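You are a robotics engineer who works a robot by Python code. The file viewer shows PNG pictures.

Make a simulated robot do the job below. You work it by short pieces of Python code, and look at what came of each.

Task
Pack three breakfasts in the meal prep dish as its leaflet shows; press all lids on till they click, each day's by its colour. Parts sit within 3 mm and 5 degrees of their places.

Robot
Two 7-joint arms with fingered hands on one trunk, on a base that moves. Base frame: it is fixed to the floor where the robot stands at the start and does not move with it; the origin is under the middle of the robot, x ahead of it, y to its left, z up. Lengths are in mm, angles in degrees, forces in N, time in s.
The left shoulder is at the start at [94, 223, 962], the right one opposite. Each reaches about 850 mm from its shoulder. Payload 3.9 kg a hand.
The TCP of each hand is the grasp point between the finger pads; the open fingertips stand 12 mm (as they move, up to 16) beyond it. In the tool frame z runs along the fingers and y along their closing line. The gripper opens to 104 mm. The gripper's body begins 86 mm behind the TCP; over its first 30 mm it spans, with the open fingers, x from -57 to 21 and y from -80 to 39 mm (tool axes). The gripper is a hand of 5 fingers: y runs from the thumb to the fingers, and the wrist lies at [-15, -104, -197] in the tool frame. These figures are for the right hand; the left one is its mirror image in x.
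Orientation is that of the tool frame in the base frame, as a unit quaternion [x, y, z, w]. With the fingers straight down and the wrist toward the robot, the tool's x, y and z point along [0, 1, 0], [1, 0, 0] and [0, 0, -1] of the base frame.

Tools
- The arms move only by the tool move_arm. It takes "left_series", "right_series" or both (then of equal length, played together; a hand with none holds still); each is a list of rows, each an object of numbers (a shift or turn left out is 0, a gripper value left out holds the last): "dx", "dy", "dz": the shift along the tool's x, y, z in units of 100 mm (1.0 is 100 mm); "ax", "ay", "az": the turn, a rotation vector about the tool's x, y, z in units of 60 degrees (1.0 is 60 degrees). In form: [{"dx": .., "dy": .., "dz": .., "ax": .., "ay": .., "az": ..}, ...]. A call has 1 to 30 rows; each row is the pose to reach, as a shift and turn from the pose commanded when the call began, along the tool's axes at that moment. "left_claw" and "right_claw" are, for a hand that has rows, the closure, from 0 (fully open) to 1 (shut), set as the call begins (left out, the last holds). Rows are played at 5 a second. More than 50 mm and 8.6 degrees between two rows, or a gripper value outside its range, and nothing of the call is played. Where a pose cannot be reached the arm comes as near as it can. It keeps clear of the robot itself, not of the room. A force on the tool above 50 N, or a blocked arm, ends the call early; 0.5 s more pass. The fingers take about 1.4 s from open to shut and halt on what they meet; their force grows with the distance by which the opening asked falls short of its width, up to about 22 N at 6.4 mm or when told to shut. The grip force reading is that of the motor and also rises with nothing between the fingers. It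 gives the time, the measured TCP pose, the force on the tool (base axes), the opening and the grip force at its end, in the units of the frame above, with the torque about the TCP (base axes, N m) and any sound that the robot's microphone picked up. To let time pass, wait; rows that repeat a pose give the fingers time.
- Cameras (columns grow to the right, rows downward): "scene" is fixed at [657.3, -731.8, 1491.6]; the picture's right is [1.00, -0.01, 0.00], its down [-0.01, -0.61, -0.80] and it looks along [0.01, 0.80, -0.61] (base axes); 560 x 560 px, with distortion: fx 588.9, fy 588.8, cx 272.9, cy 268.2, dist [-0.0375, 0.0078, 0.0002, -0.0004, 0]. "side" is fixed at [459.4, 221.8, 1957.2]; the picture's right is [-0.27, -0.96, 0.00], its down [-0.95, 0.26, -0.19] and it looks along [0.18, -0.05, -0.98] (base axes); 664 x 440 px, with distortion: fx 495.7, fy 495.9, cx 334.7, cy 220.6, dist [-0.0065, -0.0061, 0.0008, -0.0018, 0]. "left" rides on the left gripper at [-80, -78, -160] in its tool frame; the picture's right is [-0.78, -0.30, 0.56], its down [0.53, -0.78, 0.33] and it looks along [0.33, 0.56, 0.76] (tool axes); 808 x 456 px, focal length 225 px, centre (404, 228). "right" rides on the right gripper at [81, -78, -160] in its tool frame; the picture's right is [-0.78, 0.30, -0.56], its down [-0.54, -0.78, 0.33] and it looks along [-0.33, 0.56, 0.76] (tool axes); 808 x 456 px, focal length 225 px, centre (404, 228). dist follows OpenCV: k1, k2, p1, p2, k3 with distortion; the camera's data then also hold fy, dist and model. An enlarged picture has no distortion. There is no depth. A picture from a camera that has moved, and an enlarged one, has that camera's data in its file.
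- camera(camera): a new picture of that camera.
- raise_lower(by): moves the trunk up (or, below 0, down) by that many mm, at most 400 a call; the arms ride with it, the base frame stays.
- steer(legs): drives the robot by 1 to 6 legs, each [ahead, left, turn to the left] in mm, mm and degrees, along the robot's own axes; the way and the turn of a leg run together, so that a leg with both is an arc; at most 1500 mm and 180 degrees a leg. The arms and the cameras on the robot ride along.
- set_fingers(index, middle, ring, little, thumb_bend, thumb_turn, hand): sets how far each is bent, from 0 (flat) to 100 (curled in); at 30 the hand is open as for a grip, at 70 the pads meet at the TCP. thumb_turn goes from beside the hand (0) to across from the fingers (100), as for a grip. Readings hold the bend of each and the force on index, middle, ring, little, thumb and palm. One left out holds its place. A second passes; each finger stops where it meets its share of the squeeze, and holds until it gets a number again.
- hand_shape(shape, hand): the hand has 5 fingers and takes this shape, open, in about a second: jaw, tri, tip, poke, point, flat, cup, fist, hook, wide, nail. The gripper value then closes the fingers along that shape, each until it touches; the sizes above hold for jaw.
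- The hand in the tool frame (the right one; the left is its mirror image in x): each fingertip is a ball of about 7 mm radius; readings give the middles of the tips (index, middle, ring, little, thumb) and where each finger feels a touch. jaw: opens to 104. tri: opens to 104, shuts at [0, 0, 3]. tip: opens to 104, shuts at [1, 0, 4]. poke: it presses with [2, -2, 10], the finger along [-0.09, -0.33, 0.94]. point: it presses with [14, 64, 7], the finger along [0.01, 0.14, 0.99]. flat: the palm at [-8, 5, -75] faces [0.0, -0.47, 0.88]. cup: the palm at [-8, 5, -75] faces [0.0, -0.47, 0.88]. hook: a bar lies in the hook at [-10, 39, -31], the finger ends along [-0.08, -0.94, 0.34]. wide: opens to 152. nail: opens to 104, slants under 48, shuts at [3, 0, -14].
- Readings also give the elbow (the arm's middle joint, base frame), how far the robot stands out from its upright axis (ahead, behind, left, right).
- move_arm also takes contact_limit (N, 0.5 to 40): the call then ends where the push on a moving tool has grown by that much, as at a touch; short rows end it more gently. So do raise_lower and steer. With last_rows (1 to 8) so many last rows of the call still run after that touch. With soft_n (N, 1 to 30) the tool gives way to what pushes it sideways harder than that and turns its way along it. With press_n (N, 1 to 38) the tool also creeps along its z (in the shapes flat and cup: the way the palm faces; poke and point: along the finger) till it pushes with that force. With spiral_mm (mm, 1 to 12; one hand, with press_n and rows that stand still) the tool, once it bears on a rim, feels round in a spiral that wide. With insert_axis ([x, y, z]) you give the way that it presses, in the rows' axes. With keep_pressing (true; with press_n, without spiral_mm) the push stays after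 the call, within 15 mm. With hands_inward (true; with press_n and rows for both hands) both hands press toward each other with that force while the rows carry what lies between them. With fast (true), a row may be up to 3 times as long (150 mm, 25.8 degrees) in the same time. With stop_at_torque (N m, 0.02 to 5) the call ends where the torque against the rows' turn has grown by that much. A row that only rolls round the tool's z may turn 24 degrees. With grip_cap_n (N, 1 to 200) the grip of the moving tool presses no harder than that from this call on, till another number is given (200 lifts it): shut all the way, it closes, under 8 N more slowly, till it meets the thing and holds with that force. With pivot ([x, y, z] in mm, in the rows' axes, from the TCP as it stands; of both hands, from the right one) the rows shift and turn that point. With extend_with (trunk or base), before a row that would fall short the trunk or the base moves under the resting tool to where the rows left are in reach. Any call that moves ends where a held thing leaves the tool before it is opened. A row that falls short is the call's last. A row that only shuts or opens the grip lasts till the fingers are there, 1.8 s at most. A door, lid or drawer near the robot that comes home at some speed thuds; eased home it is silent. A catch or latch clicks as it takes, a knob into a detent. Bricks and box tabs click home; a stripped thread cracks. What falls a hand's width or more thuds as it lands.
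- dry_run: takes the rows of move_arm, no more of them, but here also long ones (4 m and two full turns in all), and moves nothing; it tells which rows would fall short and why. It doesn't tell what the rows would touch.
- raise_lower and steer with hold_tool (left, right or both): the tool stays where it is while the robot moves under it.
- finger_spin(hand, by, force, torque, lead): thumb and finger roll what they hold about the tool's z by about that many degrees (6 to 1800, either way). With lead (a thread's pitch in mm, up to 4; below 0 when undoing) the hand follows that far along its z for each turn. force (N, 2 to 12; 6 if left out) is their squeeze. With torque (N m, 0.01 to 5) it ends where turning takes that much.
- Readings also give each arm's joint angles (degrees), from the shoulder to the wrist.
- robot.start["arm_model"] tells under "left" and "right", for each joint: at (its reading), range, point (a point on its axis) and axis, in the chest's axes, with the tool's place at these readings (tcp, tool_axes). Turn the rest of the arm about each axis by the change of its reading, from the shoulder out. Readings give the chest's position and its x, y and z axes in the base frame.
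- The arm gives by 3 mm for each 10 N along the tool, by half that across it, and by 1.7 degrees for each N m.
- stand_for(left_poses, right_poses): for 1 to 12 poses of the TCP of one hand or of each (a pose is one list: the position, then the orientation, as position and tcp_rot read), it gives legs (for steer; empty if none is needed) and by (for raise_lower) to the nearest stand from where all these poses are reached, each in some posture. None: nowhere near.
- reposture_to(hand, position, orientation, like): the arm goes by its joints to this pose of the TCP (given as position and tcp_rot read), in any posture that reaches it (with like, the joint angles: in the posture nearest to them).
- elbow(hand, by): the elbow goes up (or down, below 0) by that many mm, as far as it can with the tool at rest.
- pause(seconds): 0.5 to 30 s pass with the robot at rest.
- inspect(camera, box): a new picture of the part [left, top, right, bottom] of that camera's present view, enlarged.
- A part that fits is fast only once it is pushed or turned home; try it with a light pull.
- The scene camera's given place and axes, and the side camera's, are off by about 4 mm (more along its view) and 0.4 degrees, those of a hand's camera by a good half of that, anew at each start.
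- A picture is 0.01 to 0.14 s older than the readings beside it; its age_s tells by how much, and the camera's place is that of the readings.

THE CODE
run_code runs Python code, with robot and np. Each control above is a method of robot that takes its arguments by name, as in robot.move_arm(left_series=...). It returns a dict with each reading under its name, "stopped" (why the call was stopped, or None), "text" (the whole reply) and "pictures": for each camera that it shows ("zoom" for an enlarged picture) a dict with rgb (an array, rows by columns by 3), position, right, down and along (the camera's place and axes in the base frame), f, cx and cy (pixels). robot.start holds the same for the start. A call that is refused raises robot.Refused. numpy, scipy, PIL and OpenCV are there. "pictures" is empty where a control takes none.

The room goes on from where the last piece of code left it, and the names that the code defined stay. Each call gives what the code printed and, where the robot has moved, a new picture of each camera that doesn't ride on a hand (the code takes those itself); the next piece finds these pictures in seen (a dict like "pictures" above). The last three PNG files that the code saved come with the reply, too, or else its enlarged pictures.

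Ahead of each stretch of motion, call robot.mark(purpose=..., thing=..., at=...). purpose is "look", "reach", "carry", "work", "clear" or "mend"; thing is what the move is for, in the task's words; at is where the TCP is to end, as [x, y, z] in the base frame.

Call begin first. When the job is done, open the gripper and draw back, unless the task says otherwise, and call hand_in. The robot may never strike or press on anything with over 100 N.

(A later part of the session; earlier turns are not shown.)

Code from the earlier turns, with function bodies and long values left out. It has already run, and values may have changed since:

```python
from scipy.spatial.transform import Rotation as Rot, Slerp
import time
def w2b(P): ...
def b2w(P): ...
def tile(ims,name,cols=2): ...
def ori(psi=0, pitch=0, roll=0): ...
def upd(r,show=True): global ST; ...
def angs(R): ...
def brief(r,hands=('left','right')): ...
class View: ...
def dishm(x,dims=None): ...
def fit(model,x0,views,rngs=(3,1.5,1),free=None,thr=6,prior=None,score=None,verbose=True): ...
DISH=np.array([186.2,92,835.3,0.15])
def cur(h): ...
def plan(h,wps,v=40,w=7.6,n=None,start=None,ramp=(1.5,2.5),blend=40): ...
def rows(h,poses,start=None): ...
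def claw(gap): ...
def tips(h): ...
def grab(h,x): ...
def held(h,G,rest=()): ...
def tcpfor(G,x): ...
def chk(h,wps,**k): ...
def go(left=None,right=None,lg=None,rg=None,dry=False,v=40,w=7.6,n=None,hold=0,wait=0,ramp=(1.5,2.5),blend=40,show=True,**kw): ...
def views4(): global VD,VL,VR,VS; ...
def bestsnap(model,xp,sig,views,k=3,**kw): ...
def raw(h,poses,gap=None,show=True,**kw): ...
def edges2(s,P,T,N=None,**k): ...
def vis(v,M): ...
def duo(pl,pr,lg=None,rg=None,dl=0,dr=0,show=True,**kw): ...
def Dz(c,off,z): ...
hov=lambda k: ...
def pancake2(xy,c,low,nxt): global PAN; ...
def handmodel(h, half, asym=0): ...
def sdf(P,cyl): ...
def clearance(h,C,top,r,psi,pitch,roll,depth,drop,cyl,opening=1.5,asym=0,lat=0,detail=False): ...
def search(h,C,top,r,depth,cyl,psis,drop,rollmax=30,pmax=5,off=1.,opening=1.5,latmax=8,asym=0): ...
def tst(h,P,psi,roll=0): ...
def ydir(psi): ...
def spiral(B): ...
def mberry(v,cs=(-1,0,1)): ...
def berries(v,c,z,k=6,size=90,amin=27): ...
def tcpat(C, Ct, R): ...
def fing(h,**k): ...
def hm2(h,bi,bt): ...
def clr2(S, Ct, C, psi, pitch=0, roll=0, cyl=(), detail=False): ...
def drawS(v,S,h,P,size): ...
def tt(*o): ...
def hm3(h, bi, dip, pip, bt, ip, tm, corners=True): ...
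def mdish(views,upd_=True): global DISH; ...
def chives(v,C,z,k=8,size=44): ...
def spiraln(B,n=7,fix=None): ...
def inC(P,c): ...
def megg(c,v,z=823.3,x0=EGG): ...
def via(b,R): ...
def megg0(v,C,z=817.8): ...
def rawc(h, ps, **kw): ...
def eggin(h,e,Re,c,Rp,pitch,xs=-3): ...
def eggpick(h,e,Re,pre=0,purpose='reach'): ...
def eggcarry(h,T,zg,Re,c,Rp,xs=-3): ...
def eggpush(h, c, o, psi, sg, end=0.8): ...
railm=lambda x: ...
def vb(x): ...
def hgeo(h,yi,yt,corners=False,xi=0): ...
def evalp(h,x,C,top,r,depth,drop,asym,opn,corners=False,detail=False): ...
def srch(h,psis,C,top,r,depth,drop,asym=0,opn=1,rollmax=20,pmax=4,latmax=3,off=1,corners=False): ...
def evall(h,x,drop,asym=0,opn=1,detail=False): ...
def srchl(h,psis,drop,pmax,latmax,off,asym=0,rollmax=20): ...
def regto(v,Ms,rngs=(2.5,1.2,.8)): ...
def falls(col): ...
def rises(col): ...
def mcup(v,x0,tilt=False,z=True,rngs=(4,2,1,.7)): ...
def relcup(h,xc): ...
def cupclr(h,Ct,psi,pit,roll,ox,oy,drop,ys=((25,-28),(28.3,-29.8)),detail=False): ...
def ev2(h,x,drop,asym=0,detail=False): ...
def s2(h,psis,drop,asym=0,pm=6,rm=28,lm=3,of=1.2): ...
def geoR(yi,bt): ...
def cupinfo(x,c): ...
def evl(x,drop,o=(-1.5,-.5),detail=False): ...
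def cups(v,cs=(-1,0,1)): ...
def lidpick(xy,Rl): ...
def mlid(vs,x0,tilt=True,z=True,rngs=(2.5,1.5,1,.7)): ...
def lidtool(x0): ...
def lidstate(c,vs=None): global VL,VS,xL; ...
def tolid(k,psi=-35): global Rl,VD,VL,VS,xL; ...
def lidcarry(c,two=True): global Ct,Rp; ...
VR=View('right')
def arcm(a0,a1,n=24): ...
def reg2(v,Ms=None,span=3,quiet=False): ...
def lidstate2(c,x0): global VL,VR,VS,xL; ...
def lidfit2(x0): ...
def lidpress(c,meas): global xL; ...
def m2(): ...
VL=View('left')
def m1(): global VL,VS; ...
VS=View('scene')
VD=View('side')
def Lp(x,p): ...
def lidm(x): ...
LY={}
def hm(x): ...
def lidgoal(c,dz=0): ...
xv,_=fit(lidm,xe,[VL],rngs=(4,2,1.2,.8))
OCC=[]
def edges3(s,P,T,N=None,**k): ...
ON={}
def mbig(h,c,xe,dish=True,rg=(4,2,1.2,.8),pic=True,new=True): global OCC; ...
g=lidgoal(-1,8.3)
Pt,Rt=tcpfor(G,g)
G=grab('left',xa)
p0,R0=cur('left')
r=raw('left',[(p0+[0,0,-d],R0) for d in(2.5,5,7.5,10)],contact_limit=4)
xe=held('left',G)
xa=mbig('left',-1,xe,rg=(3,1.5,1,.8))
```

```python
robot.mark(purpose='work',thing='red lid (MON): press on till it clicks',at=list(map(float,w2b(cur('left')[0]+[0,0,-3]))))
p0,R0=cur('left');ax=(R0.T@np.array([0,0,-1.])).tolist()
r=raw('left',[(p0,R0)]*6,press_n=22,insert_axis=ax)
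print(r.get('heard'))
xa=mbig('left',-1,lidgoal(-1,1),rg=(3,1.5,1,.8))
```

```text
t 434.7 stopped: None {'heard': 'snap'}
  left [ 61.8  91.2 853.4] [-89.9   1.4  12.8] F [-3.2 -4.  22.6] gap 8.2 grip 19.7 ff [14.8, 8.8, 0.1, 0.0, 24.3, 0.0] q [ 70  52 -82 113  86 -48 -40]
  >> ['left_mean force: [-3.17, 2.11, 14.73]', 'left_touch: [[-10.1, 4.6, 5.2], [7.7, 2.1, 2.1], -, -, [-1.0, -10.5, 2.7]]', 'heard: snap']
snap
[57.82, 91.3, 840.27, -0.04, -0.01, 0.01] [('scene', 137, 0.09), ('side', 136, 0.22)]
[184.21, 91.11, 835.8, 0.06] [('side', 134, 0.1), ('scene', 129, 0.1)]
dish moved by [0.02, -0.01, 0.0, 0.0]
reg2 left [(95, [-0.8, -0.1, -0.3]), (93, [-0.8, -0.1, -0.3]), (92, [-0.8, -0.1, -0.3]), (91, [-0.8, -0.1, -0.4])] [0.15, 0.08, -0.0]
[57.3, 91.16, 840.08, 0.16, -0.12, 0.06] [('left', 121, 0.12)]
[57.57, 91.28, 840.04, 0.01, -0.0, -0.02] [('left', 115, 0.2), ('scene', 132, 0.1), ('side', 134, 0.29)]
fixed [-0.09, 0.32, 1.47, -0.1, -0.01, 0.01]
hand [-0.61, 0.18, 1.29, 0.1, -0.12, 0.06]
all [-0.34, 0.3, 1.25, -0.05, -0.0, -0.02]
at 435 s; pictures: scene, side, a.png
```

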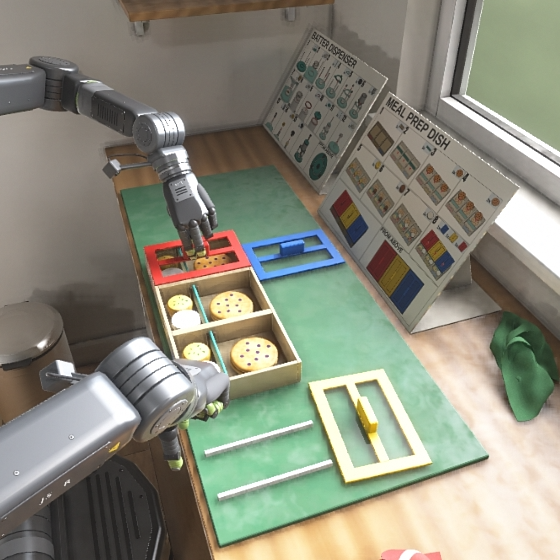

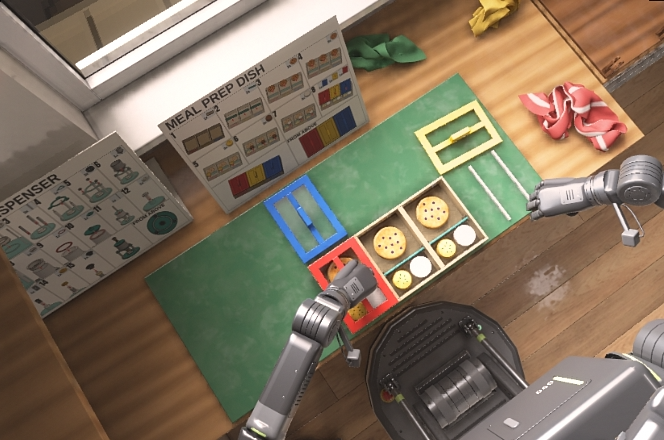

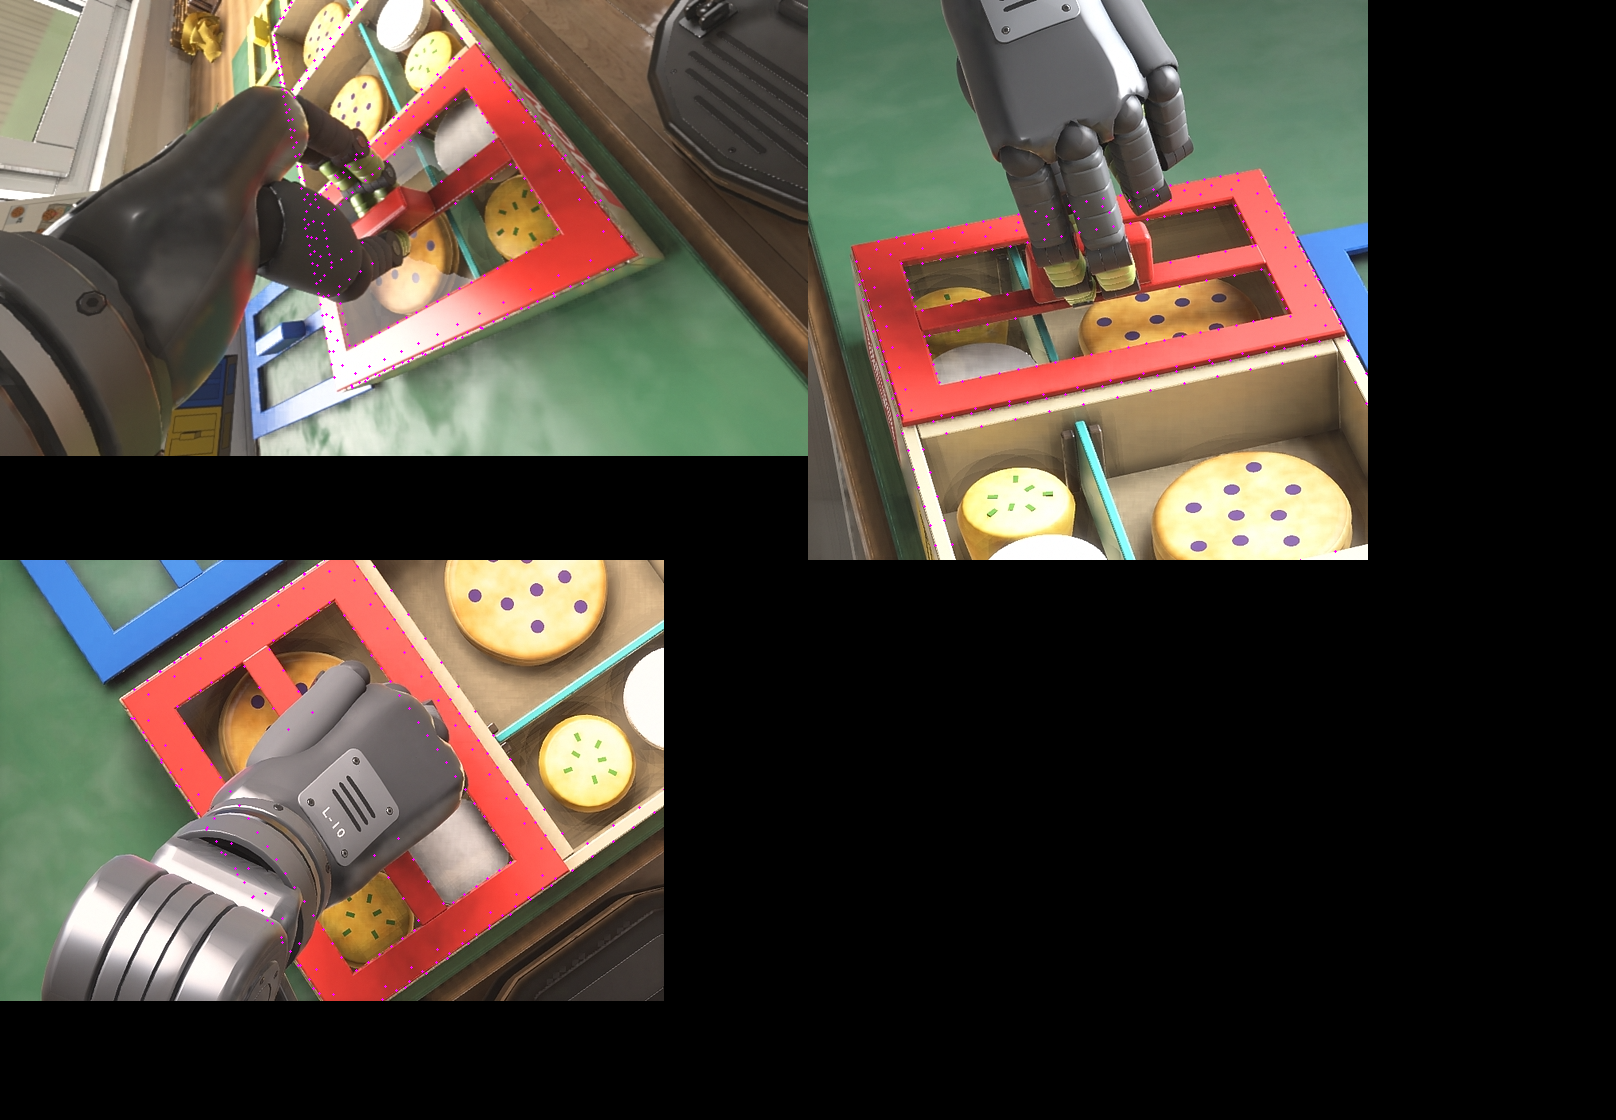

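```python
x=xa
ims=[VS.look(Lp(x,[62,-89,-3]),40)['shown'],VS.look(Lp(x,[62,89,-3]),40)['shown'],VL.look(Lp(x,[-62,-89,-3]),40)['shown'],VR.look(Lp(x,[0,-89,-3]),170)['shown']]
tile(ims,'a.png',2)
```

```text
at 435 s; pictures: a.png
```

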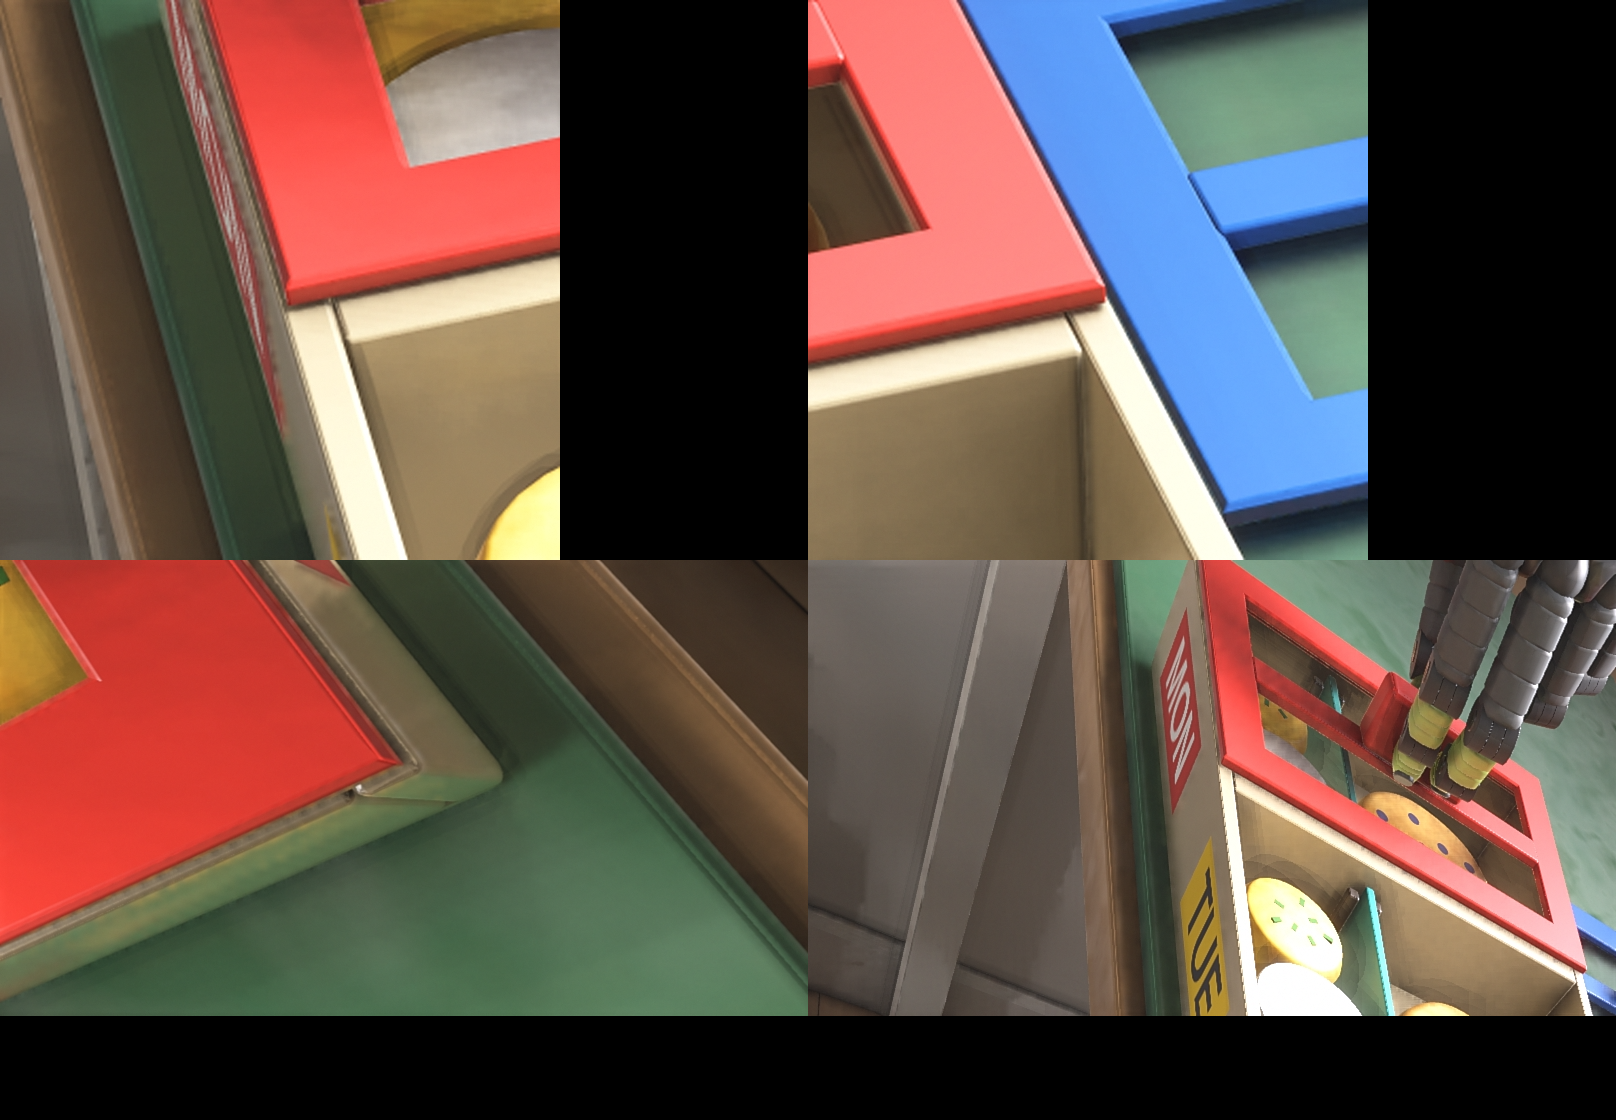

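```python
robot.mark(purpose='work',thing='red lid (MON): light pull to check',at=list(map(float,w2b(cur('left')[0]+[0,0,3]))))
p0,R0=cur('left')
r=raw('left',[(p0+[0,0,d],R0) for d in(3,6,6,6)])
```

```text
t 435.6 stopped: None {}
  left [ 61.7  91.1 853.8] [-90.1   1.2  12.4] F [-1.8 -1.9  8.9] gap 8.1 grip 20.1 ff [10.8, 9.3, 0.1, 0.1, 22.2, 0.1] q [ 71  52 -82 113  86 -48 -40]
  >> ['left_mean force: [-2.59, 1.45, 10.39]', 'left_touch: [[-9.2, 3.2, 2.4], [8.0, 2.9, 2.6], -, -, [-0.7, -10.2, 3.2]]']
at 436 s; pictures: scene, side
```

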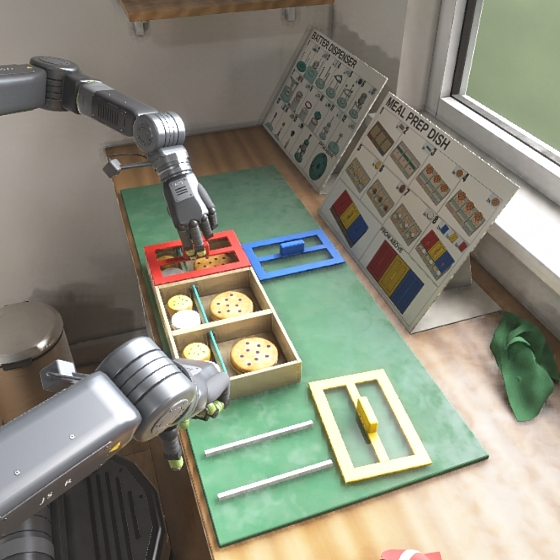

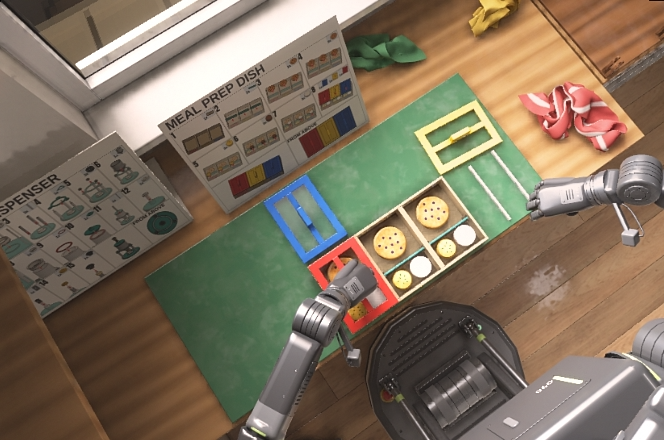

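```python
p0,R0=cur('left')
r=raw('left',[(p0+[0,0,d],R0) for d in(2.5,4.8,4.8,4.8)])
time.sleep(.3)
xa=mbig('left',-1,lidgoal(-1,1.3),rg=(2,1.5,1,.8),pic=False)
```

```text
t 436.5 stopped: None {}
  left [ 62.5  90.5 853.9] [-90.2   1.1  12.3] F [0.  0.  2.5] gap 7.7 grip 19.8 ff [10.2, 9.1, 0.0, 0.1, 19.7, 0.0] q [ 71  52 -82 113  87 -48 -40]
  >> ['left_mean force: [-1.49, -0.14, 2.89]', 'left_touch: [[-8.9, 3.4, 3.9], [8.4, 2.8, 2.4], -, -, [-1.5, -10.7, 2.8]]']
[57.82, 91.31, 840.28, -0.05, 0.02, -0.01] [('scene', 137, 0.1), ('side', 134, 0.21)]
[184.23, 91.13, 835.8, 0.06] [('side', 134, 0.1), ('scene', 125, 0.1)]
dish moved by [0.01, 0.02, 0.0, -0.0]
reg2 left [(88, [-0.6, 0.3, 0.9]), (86, [-0.7, 0.7, 0.1]), (85, [-0.7, 0.6, 0.1]), (77, [-0.7, 0.3, 0.8])] [0.17, 0.0, -0.07]
[57.57, 91.14, 839.98, 0.13, 0.0, 0.03] [('left', 123, 0.1)]
[57.63, 91.26, 840.1, 0.02, 0.03, -0.04] [('left', 121, 0.12), ('scene', 134, 0.1), ('side', 135, 0.29)]
fixed [-0.11, 0.31, 1.48, -0.11, 0.02, -0.01]
hand [-0.35, 0.13, 1.18, 0.07, 0.0, 0.03]
all [-0.3, 0.26, 1.3, -0.04, 0.03, -0.04]
at 437 s; pictures: scene, side, 3287_zoom.png, 3288_zoom.png, 3289_zoom.png
```

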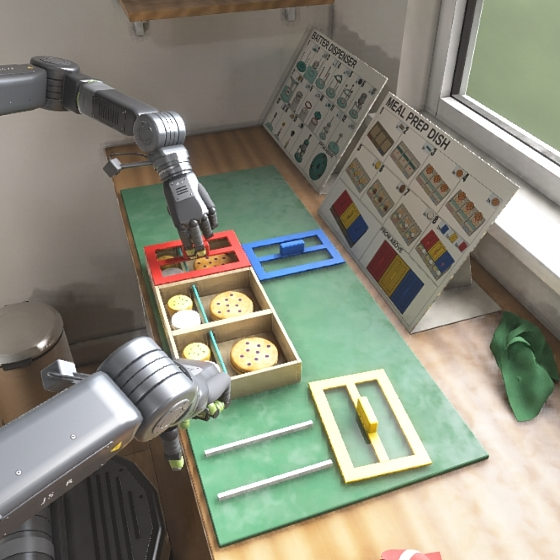

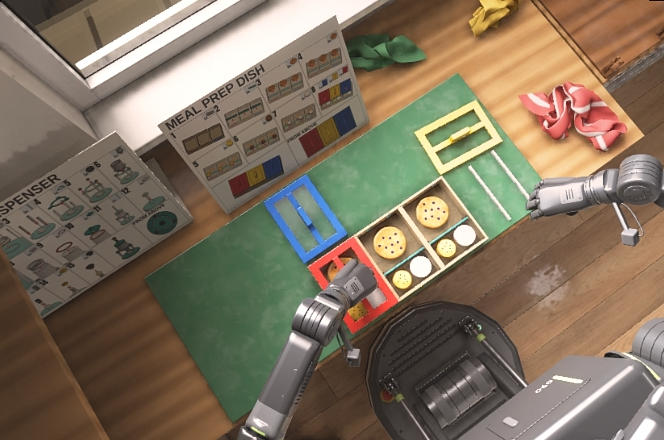

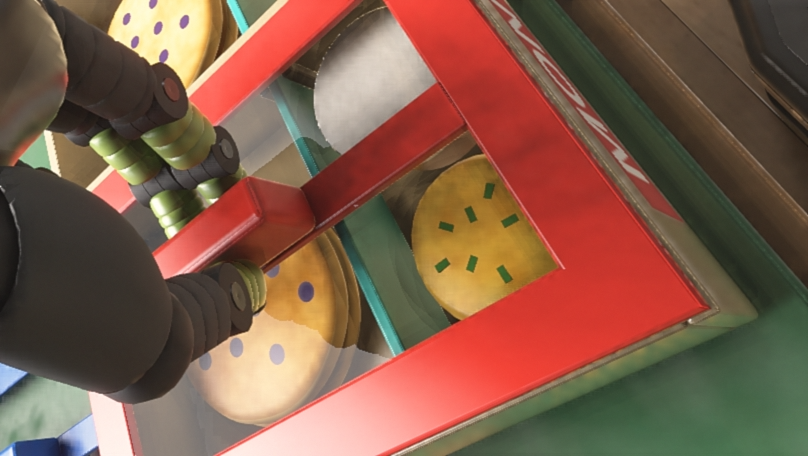

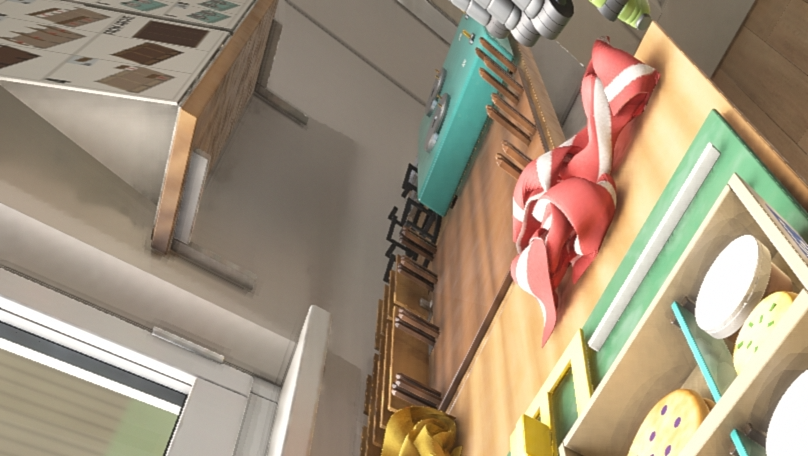

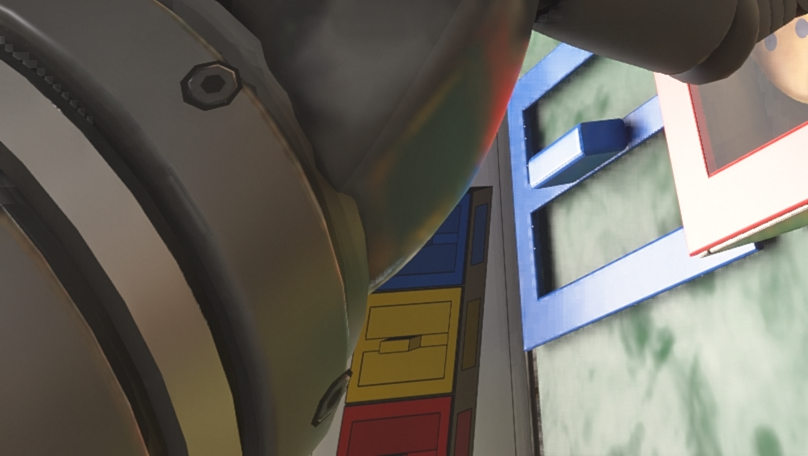

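```python
p0,R0=cur('left')
r=raw('left',[(p0+[0,0,d],R0) for d in(1.8,3.6,3.6,3.6)])
time.sleep(.3)
xa=mbig('left',-1,lidgoal(-1,1.3),rg=(2,1.5,1,.8),pic=False);tile([np.zeros((8,8,3),np.uint8)],'a.png')
```

```text
t 437.4 stopped: None {}
  left [ 60.4  91.6 854.7] [-90.   1.  12.] F [ 0.9 -1.1 -6.4] gap 7.5 grip 19.4 ff [9.7, 8.9, 0.0, 0.0, 17.7, 0.1] q [ 71  52 -82 113  87 -49 -40]
  >> ['left_mean force: [-0.81, -1.64, -4.69]', 'left_touch: [[-9.0, 4.4, 4.5], [7.5, 3.9, 3.8], -, -, [-0.6, -9.5, 2.9]]']
[57.81, 91.32, 840.26, -0.06, 0.0, -0.01] [('scene', 139, 0.1), ('side', 134, 0.21)]
[184.23, 91.14, 835.8, 0.05] [('side', 134, 0.1), ('scene', 126, 0.1)]
dish moved by [-0.0, 0.01, 0.0, -0.01]
reg2 left [(93, [-0.8, 0.1, 0.1]), (92, [-0.5, -0.2, 0.8]), (92, [-0.6, -0.2, 0.8]), (90, [-0.7, 0.2, -0.0])] [-0.04, -0.02, -0.0]
[57.98, 91.45, 839.34, 0.03, -0.28, 0.1] [('left', 117, 0.11)]
[57.75, 91.32, 840.17, -0.03, 0.02, -0.02] [('left', 114, 0.2), ('scene', 137, 0.09), ('side', 134, 0.21)]
fixed [-0.12, 0.3, 1.47, -0.11, 0.0, -0.01]
hand [0.06, 0.42, 0.54, -0.02, -0.28, 0.1]
all [-0.17, 0.29, 1.38, -0.08, 0.02, -0.02]
at 437 s; pictures: scene, side, a.png
```

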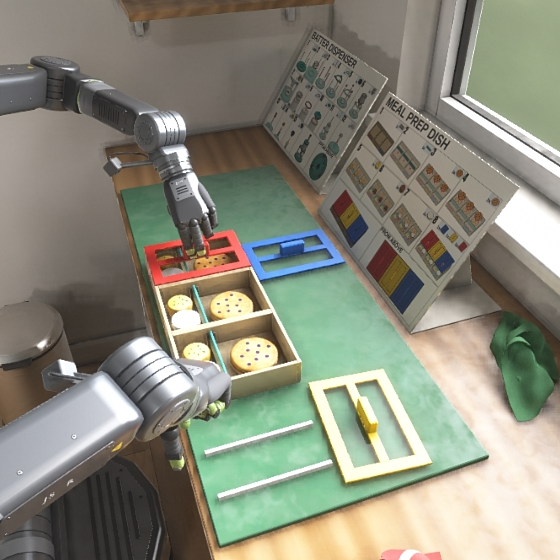

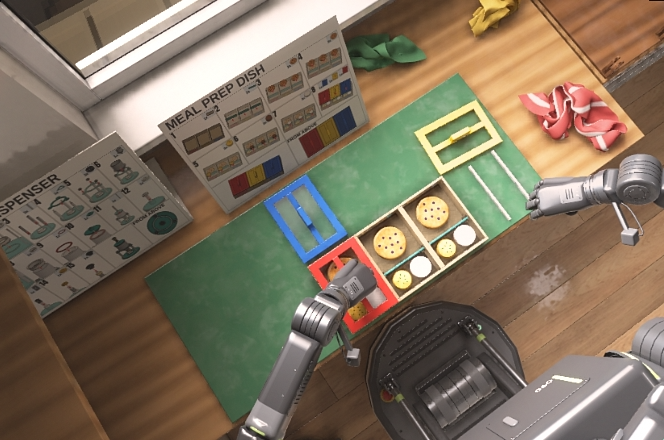

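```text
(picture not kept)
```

```python
ON={'red':np.array(xa)}
p0,R0=cur('left')
robot.mark(purpose='clear',thing='red lid (MON)',at=list(map(float,w2b(p0+[0,20,30]))))
r=robot.move_arm(left_series=[{}],left_claw=claw(40));upd(r,False);brief(r,['left'])
Ry=ori(LY['yellow'][3]-90,0,0)
Py=tcpat(np.r_[LY['yellow'][:2],813.],[0,-2.5,0],Ry)
Rb=ori(-90+LY['blue'][3]-.4,0,12);Pb=np.array([LY['blue'][0]+2.0,LY['blue'][1]-1.0,813.5])
robot.mark(purpose='reach',thing='yellow lid (TUE)',at=list(map(float,w2b(Py))))
r=robot.hand_shape(shape='tri',hand='right');upd(r,False)
p0,R0=cur('left')
wl=[(p0+[0,8,32],R0,14),(Pb+[0,-35,70],Rb,25),(Pb+[0,0,33],Rb)]
wr=[(Py+[0,-45,72],Ry,35),(Py+[0,0,33],Ry)]
chk('left',wl);chk('right',wr)
pl=plan('left',wl,v=30);pr=plan('right',wr);print(len(pl),len(pr))
print(robot.dry_run(left_series=rows('left',pl+pl[-1:]*(max(0,len(pr)-len(pl)))),right_series=rows('right',pr+pr[-1:]*(max(0,len(pl)-len(pr)))))['text'][:200])
```

```text
t 439.9 stopped: None {}
  left [ 60.2  91.2 854.6] [-90.1   1.2  12.1] F [ 0.1 -0.3 -0.5] gap 40.2 grip 0.0 ff [0.0, 0.0, 0.0, 0.0, 0.0, 0.0] q [ 71  52 -82 113  87 -49 -40]
left [(113, 31), (108, 36), (99, 45), (89, 55), (78, 55), (67, 53), (60, 50), (57, 49)] [ 75  26 -73  57 102 -62 -74] elbow [-176.1  -15.4 1060.8]
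right [(128, 16), (127, 17), (125, 19), (124, 20), (122, 22), (120, 24), (117, 27), (114, 30), (111, 33), (107, 37), (100, 43), (95, 44), (93, 45)] [  88   55 -102   93   53  -51   61] elbow [ 653.9  -97.4 1128.3]
10 13
every row is in reach
left fingertips at the last pose, as now bent (base frame): [[703.0, 202.0, 842.0], [719.0, 207.0, 846.0], [712.0, 241.0, 907.0], [720.0, 245.0, 916.0], [693.0, 257.0, 845.0]]
ri
at 441 s; pictures: scene, side
```

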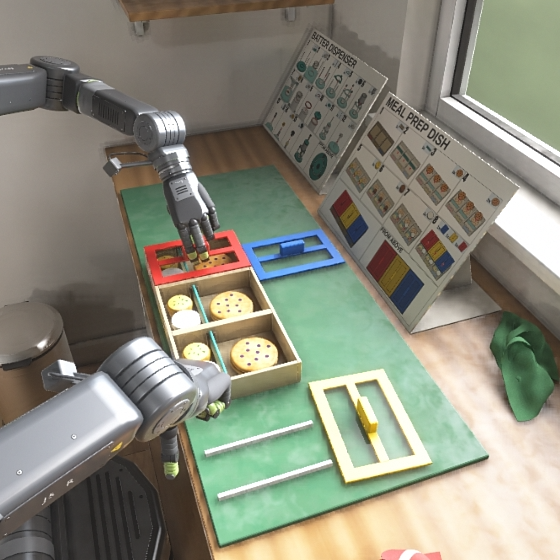

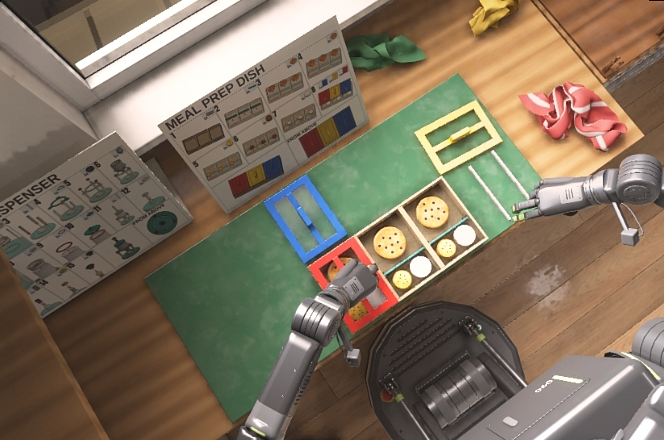

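```python
r=duo(pl,pr,rg=40,grip_cap_n=20)
time.sleep(.6);views4()
print(tips('right'))
xy,_=fit(lidm,LY['yellow'],[VR],rngs=(4,2,1.2,.8),free=[0,1,3]);print('yellow hand-fixed',np.round(xy-LY['yellow'],2).tolist())
xb,_=fit(lidm,LY['blue'],[VL],rngs=(3,2,1.2,.8),free=[0,1,3]);print('blue hand-fixed',np.round(xb-LY['blue'],2).tolist())
print(cur('right')[0],angs(cur('right')[1]),cur('left')[0])
tile([VR.look(xy[:3],260,vis(VR,lidm(xy)))['shown'],VS.look(np.r_[xy[:2],825],130,tips('right'))['shown']],'a.png')
```

```text
t 444.4 stopped: None {}
  left [ 57.2 284.  846.9] [-90.    0.2  12.1] F [ 0.3  0.1 -0.2] gap 40.7 grip 0.1 ff [0.1, 0.0, 0.0, 0.1, 0.0, 0.0] q [ 75  26 -74  58 103 -61 -73]
  right [480.  246.4 848.1] [-5.5 -0.2 -0.1] F [0.4 0.4 0.6] gap 38.9 grip 0.0 ff [0.1, 0.0, 0.0, 0.1, 0.0, 0.0] q [  98   54 -117   94   55  -46   66]
[[475.  273.  842. ]
 [492.5 271.4 841.9]
 [505.1 236.2 901.6]
 [515.4 235.  909.2]
 [478.  217.9 843.6]]
[480.68, 240.29, 798.17, 84.27, 0.0, 0.0] [('right', 118, 0.1)]
yellow hand-fixed [0.5, -2.25, 0.0, -0.16, 0.0, 0.0]
[55.39, 285.18, 798.72, 0.04, 0.0, 0.0] [('left', 102, 0.12)]
blue hand-fixed [0.38, -0.09, 0.0, -0.06, 0.0, 0.0]
[480.9 245.6 846.7] [-5.6 -0.3  0. ] [ 56.8 285.9 846.3]
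at 444 s; pictures: scene, side, a.png
```

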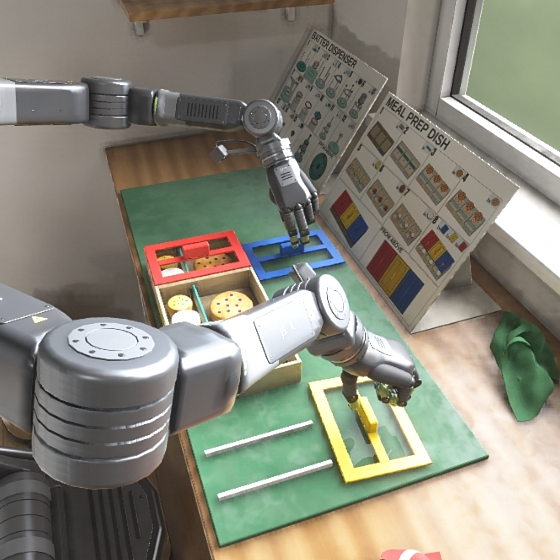

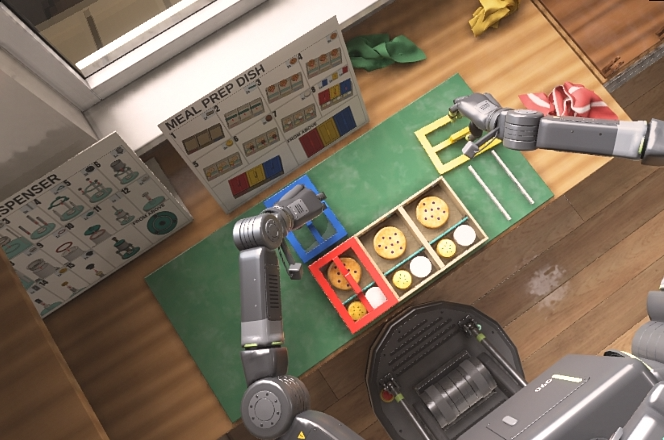

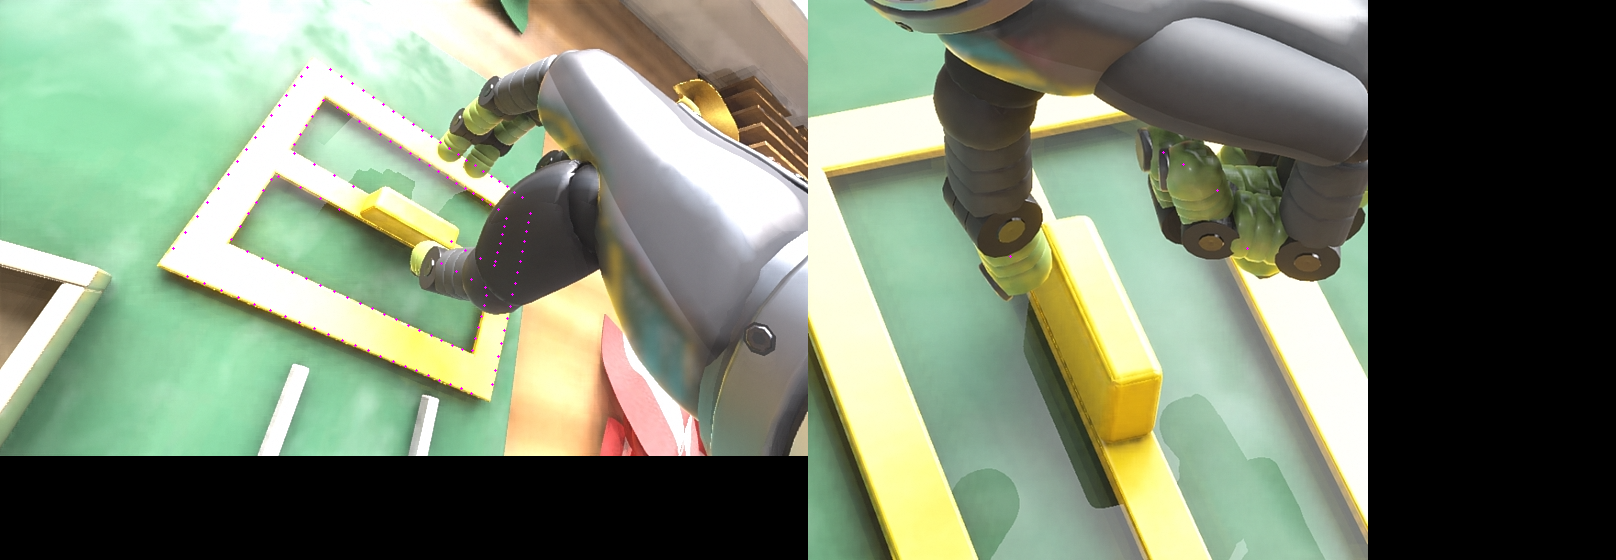

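```python
Pg=Py+[0,-1.0,.4]
r=go(right=[(Pg,Ry)],rg=30,v=14,n=6)
r=robot.move_arm(right_series=[{}],right_claw=1,grip_cap_n=20);upd(r,False);brief(r,['right']);print(tips('right'))
print([l for l in r['text'].split('\n') if 'touch' in l and l.startswith('right')])
time.sleep(.3);views4()
xv,_=fit(lidm,LY['yellow'],[VS,VD],rngs=(3,2,1.2,.8))
xh,_=fit(lidm,xv,[VR],rngs=(4,2,1.2,.8))
tile([VR.look(np.r_[xv[:2],812],200,vis(VR,lidm(xh)))['shown'],VS.look(np.r_[xv[:2],812],90,tips('right'))['shown']],'a.png')
```

```text
t 445.9 stopped: None {}
  right [480.4 243.  814. ] [-5.5  0.1 -0.2] F [ 0.1  0.2 -0.6] gap 31.1 grip 0.0 ff [0.0, 0.0, 0.0, 0.0, 0.1, 0.0] q [  95   52 -119   93   50  -43   71]
t 447.6 stopped: None {}
  right [480.2 243.1 813.9] [-5.5  0.1 -0.2] F [-0.1 -0.7  0.4] gap 10.5 grip 19.5 ff [8.5, 8.5, 0.1, 0.0, 16.8, 0.1] q [  95   52 -119   93   50  -43   71]
[[474.  255.8 810.3]
 [490.2 254.5 810.9]
 [505.  233.2 873.9]
 [514.7 231.9 879.8]
 [479.1 232.1 811.1]]
['right_touch: [[7.9, 8.2, 2.9], [-9.2, 7.3, 2.9], -, -, [0.1, -6.7, 2.7]]']
[480.63, 244.07, 799.22, 85.05, -0.69, -1.01] [('scene', 108, 0.32), ('side', 95, 0.36)]
[480.04, 244.15, 800.61, 83.29, 0.72, 0.18] [('right', 121, 0.12)]
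at 448 s; pictures: scene, side, a.png
```

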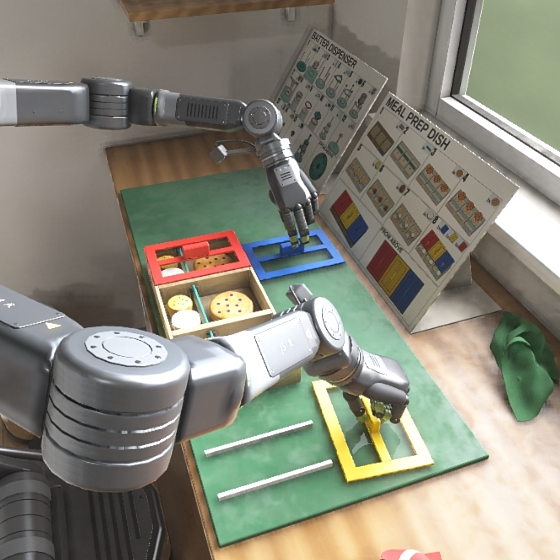

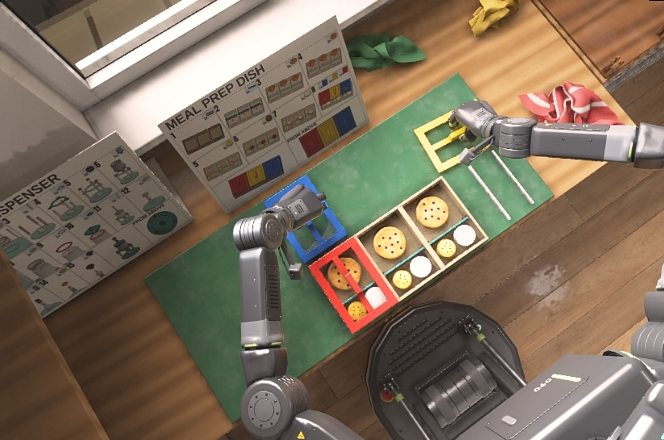

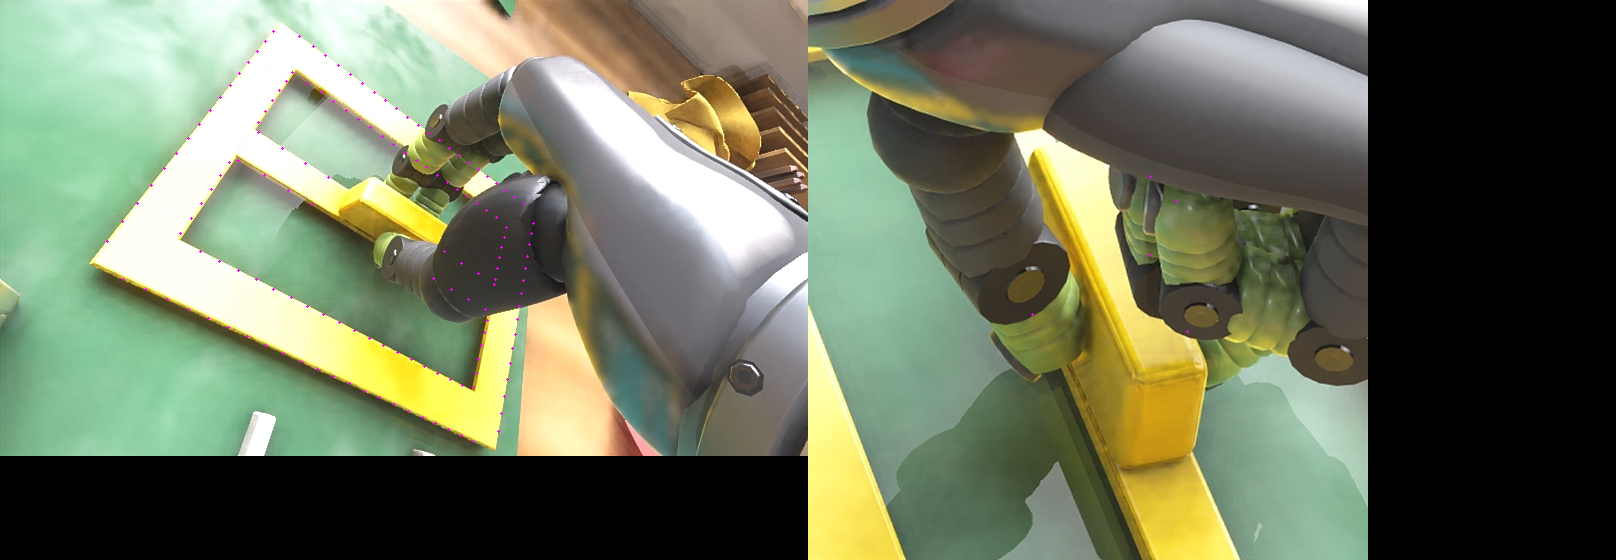

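```python
x0=bestsnap(lidm,[480.3,244.5,798.3,83.8,0,0],[2,2,0,1.2],[VS,VD],k=2,size=240)
xv,_=fit(lidm,x0,[VS,VD],rngs=(1.5,1,.8))
G=grab('right',xv)
def lidgoal(c,dz=0,flip=None):
    flip=(c==0) if flip is None else flip
    return np.r_[Dz(c,[0,0],4.4+dz),DISH[3]+(180 if flip else 0),0,0]
Pt,Rt=tcpfor(G,lidgoal(0,15));print(Pt,angs(Rt))
p0,R0=cur('right')
wps=[(p0+[0,0,72],R0,20),(Pt+[14,8,16],Rt,14),(Pt,Rt)]
chk('right',wps,v=32,ramp=(3,3))
ps=plan('right',wps,v=32,ramp=(3,3));print([(np.round(p).astype(int).tolist(),round(angs(R_)[0])) for p,R_ in ps])
print(robot.dry_run(right_series=rows('right',ps))['text'][:100])
tile([v.look(xv[:3],230,vis(v,lidm(xv)))['shown'] for v in(VS,VD)],'a.png')
```

```text
[160, 160]
[480.74, 246.15, 798.2, 83.41, -0.25, 0.21] [('scene', 128, 0.22), ('side', 124, 0.24)]
[186.5  90.6 870.3] [91.2 -0.1 -0.3]
right [(92, 30), (93, 32), (95, 34), (97, 36), (100, 37), (102, 38), (104, 39), (105, 39), (106, 38), (106, 37), (107, 37), (107, 37), (106, 38), (105, 38), (104, 40), (103, 41), (102, 42), (102, 42), (102, 42)] [ 85  34 -95 102  99 -49 -30] elbow [ 562.9  -18.2 1110.8]
[([480, 244, 819], -5), ([480, 244, 836], -5), ([480, 244, 862], -5), ([471, 239, 884], -3), ([451, 229, 885], 5), ([430, 218, 885], 12), ([408, 207, 886], 19), ([387, 196, 886], 27), ([366, 185, 886], 34), ([345, 174, 886], 41), ([324, 163, 886], 49), ([302, 152, 886], 56), ([281, 141, 886], 63), ([260, 129, 886], 71), ([239, 118, 886], 78), ([217, 107, 886], 85), ([201, 99, 884], 91), ([190, 93, 874], 91), ([187, 91, 870], 91)]
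every row is in reach
right fingertips at the last pose, as now bent (base frame): [[548.0, 56.0, 86
at 448 s; pictures: scene, side, a.png
```

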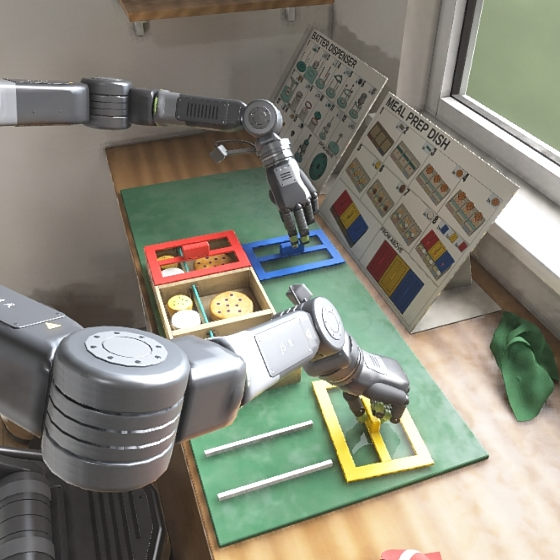

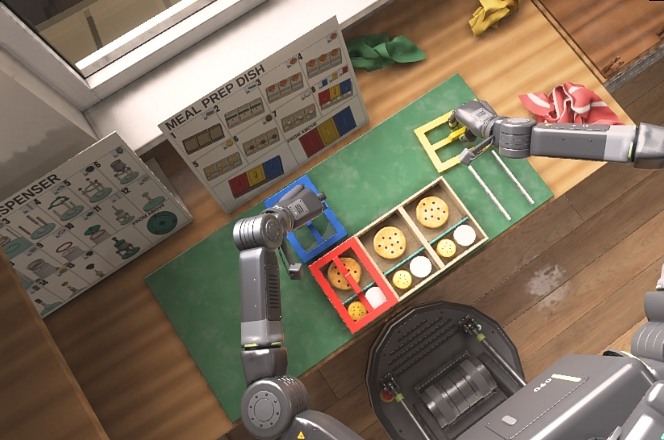

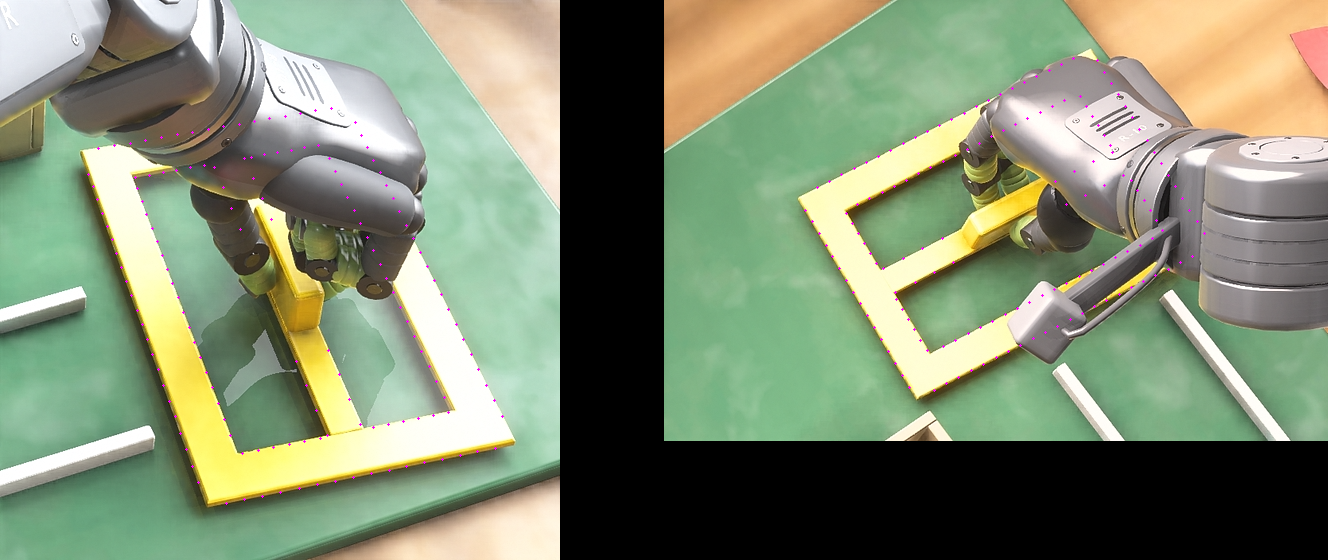

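```python
robot.mark(purpose='carry',thing='yellow lid (TUE)',at=list(map(float,w2b(tcpfor(G,lidgoal(0))[0]))))
r=go(right=wps,v=32,ramp=(3,3))
time.sleep(.7);views4()
xe=held('right',G);xe[3]%=360;print('expected',np.round(xe-lidgoal(0),2).tolist())
x0=bestsnap(lidm,xe,[2,2,2,1,1.5,1],[VS,VD],k=2,size=240)
xa=mbig('right',0,x0,rg=(2,1.2,.8),new=False)
```

```text
t 452.5 stopped: None {}
  right [185.1  92.2 870.5] [90.9 -0.1 -0.3] F [ 0.   0.7 -1.8] gap 10.0 grip 20.4 ff [8.7, 9.3, 0.0, 0.1, 18.0, 0.0] q [  97   33 -109  103  108  -39  -32]
  >> ['right_touch: [[9.1, 6.7, 2.7], [-8.8, 7.5, 3.1], -, -, [0.3, -7.2, 3.5]]']
expected [-2.18, 2.23, 14.56, -0.16, 0.07, 0.06]
[141, 141]
[184.32, 92.3, 855.42, 180.89, 1.31, -0.91] [('scene', 61, 0.19), ('side', 132, 0.1)]
[184.18, 91.18, 835.8, 0.02] [('side', 45, 0.12), ('scene', 69, 0.11)]
dish moved by [-0.04, 0.04, 0.0, -0.03]
reg2 right [(28, [0.1, -0.4, -1.4]), (26, [0.1, -0.4, -1.4]), (26, [0.1, -0.4, -1.3]), (24, [0.2, 1.7, 0.6])] [-0.03, 0.09, 0.02]
[184.4, 92.8, 855.24, 180.89, 1.57, -0.19] [('right', 123, 0.11)]
[184.35, 92.46, 855.4, 180.83, 1.7, -0.44] [('right', 122, 0.2), ('scene', 60, 0.19), ('side', 129, 0.1)]
fixed [0.13, 1.12, 15.22, 0.87, 1.31, -0.91]
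hand [0.22, 1.61, 15.04, 0.88, 1.57, -0.19]
all [0.16, 1.28, 15.2, 0.81, 1.7, -0.44]
at 453 s; pictures: scene, side, a.png
```

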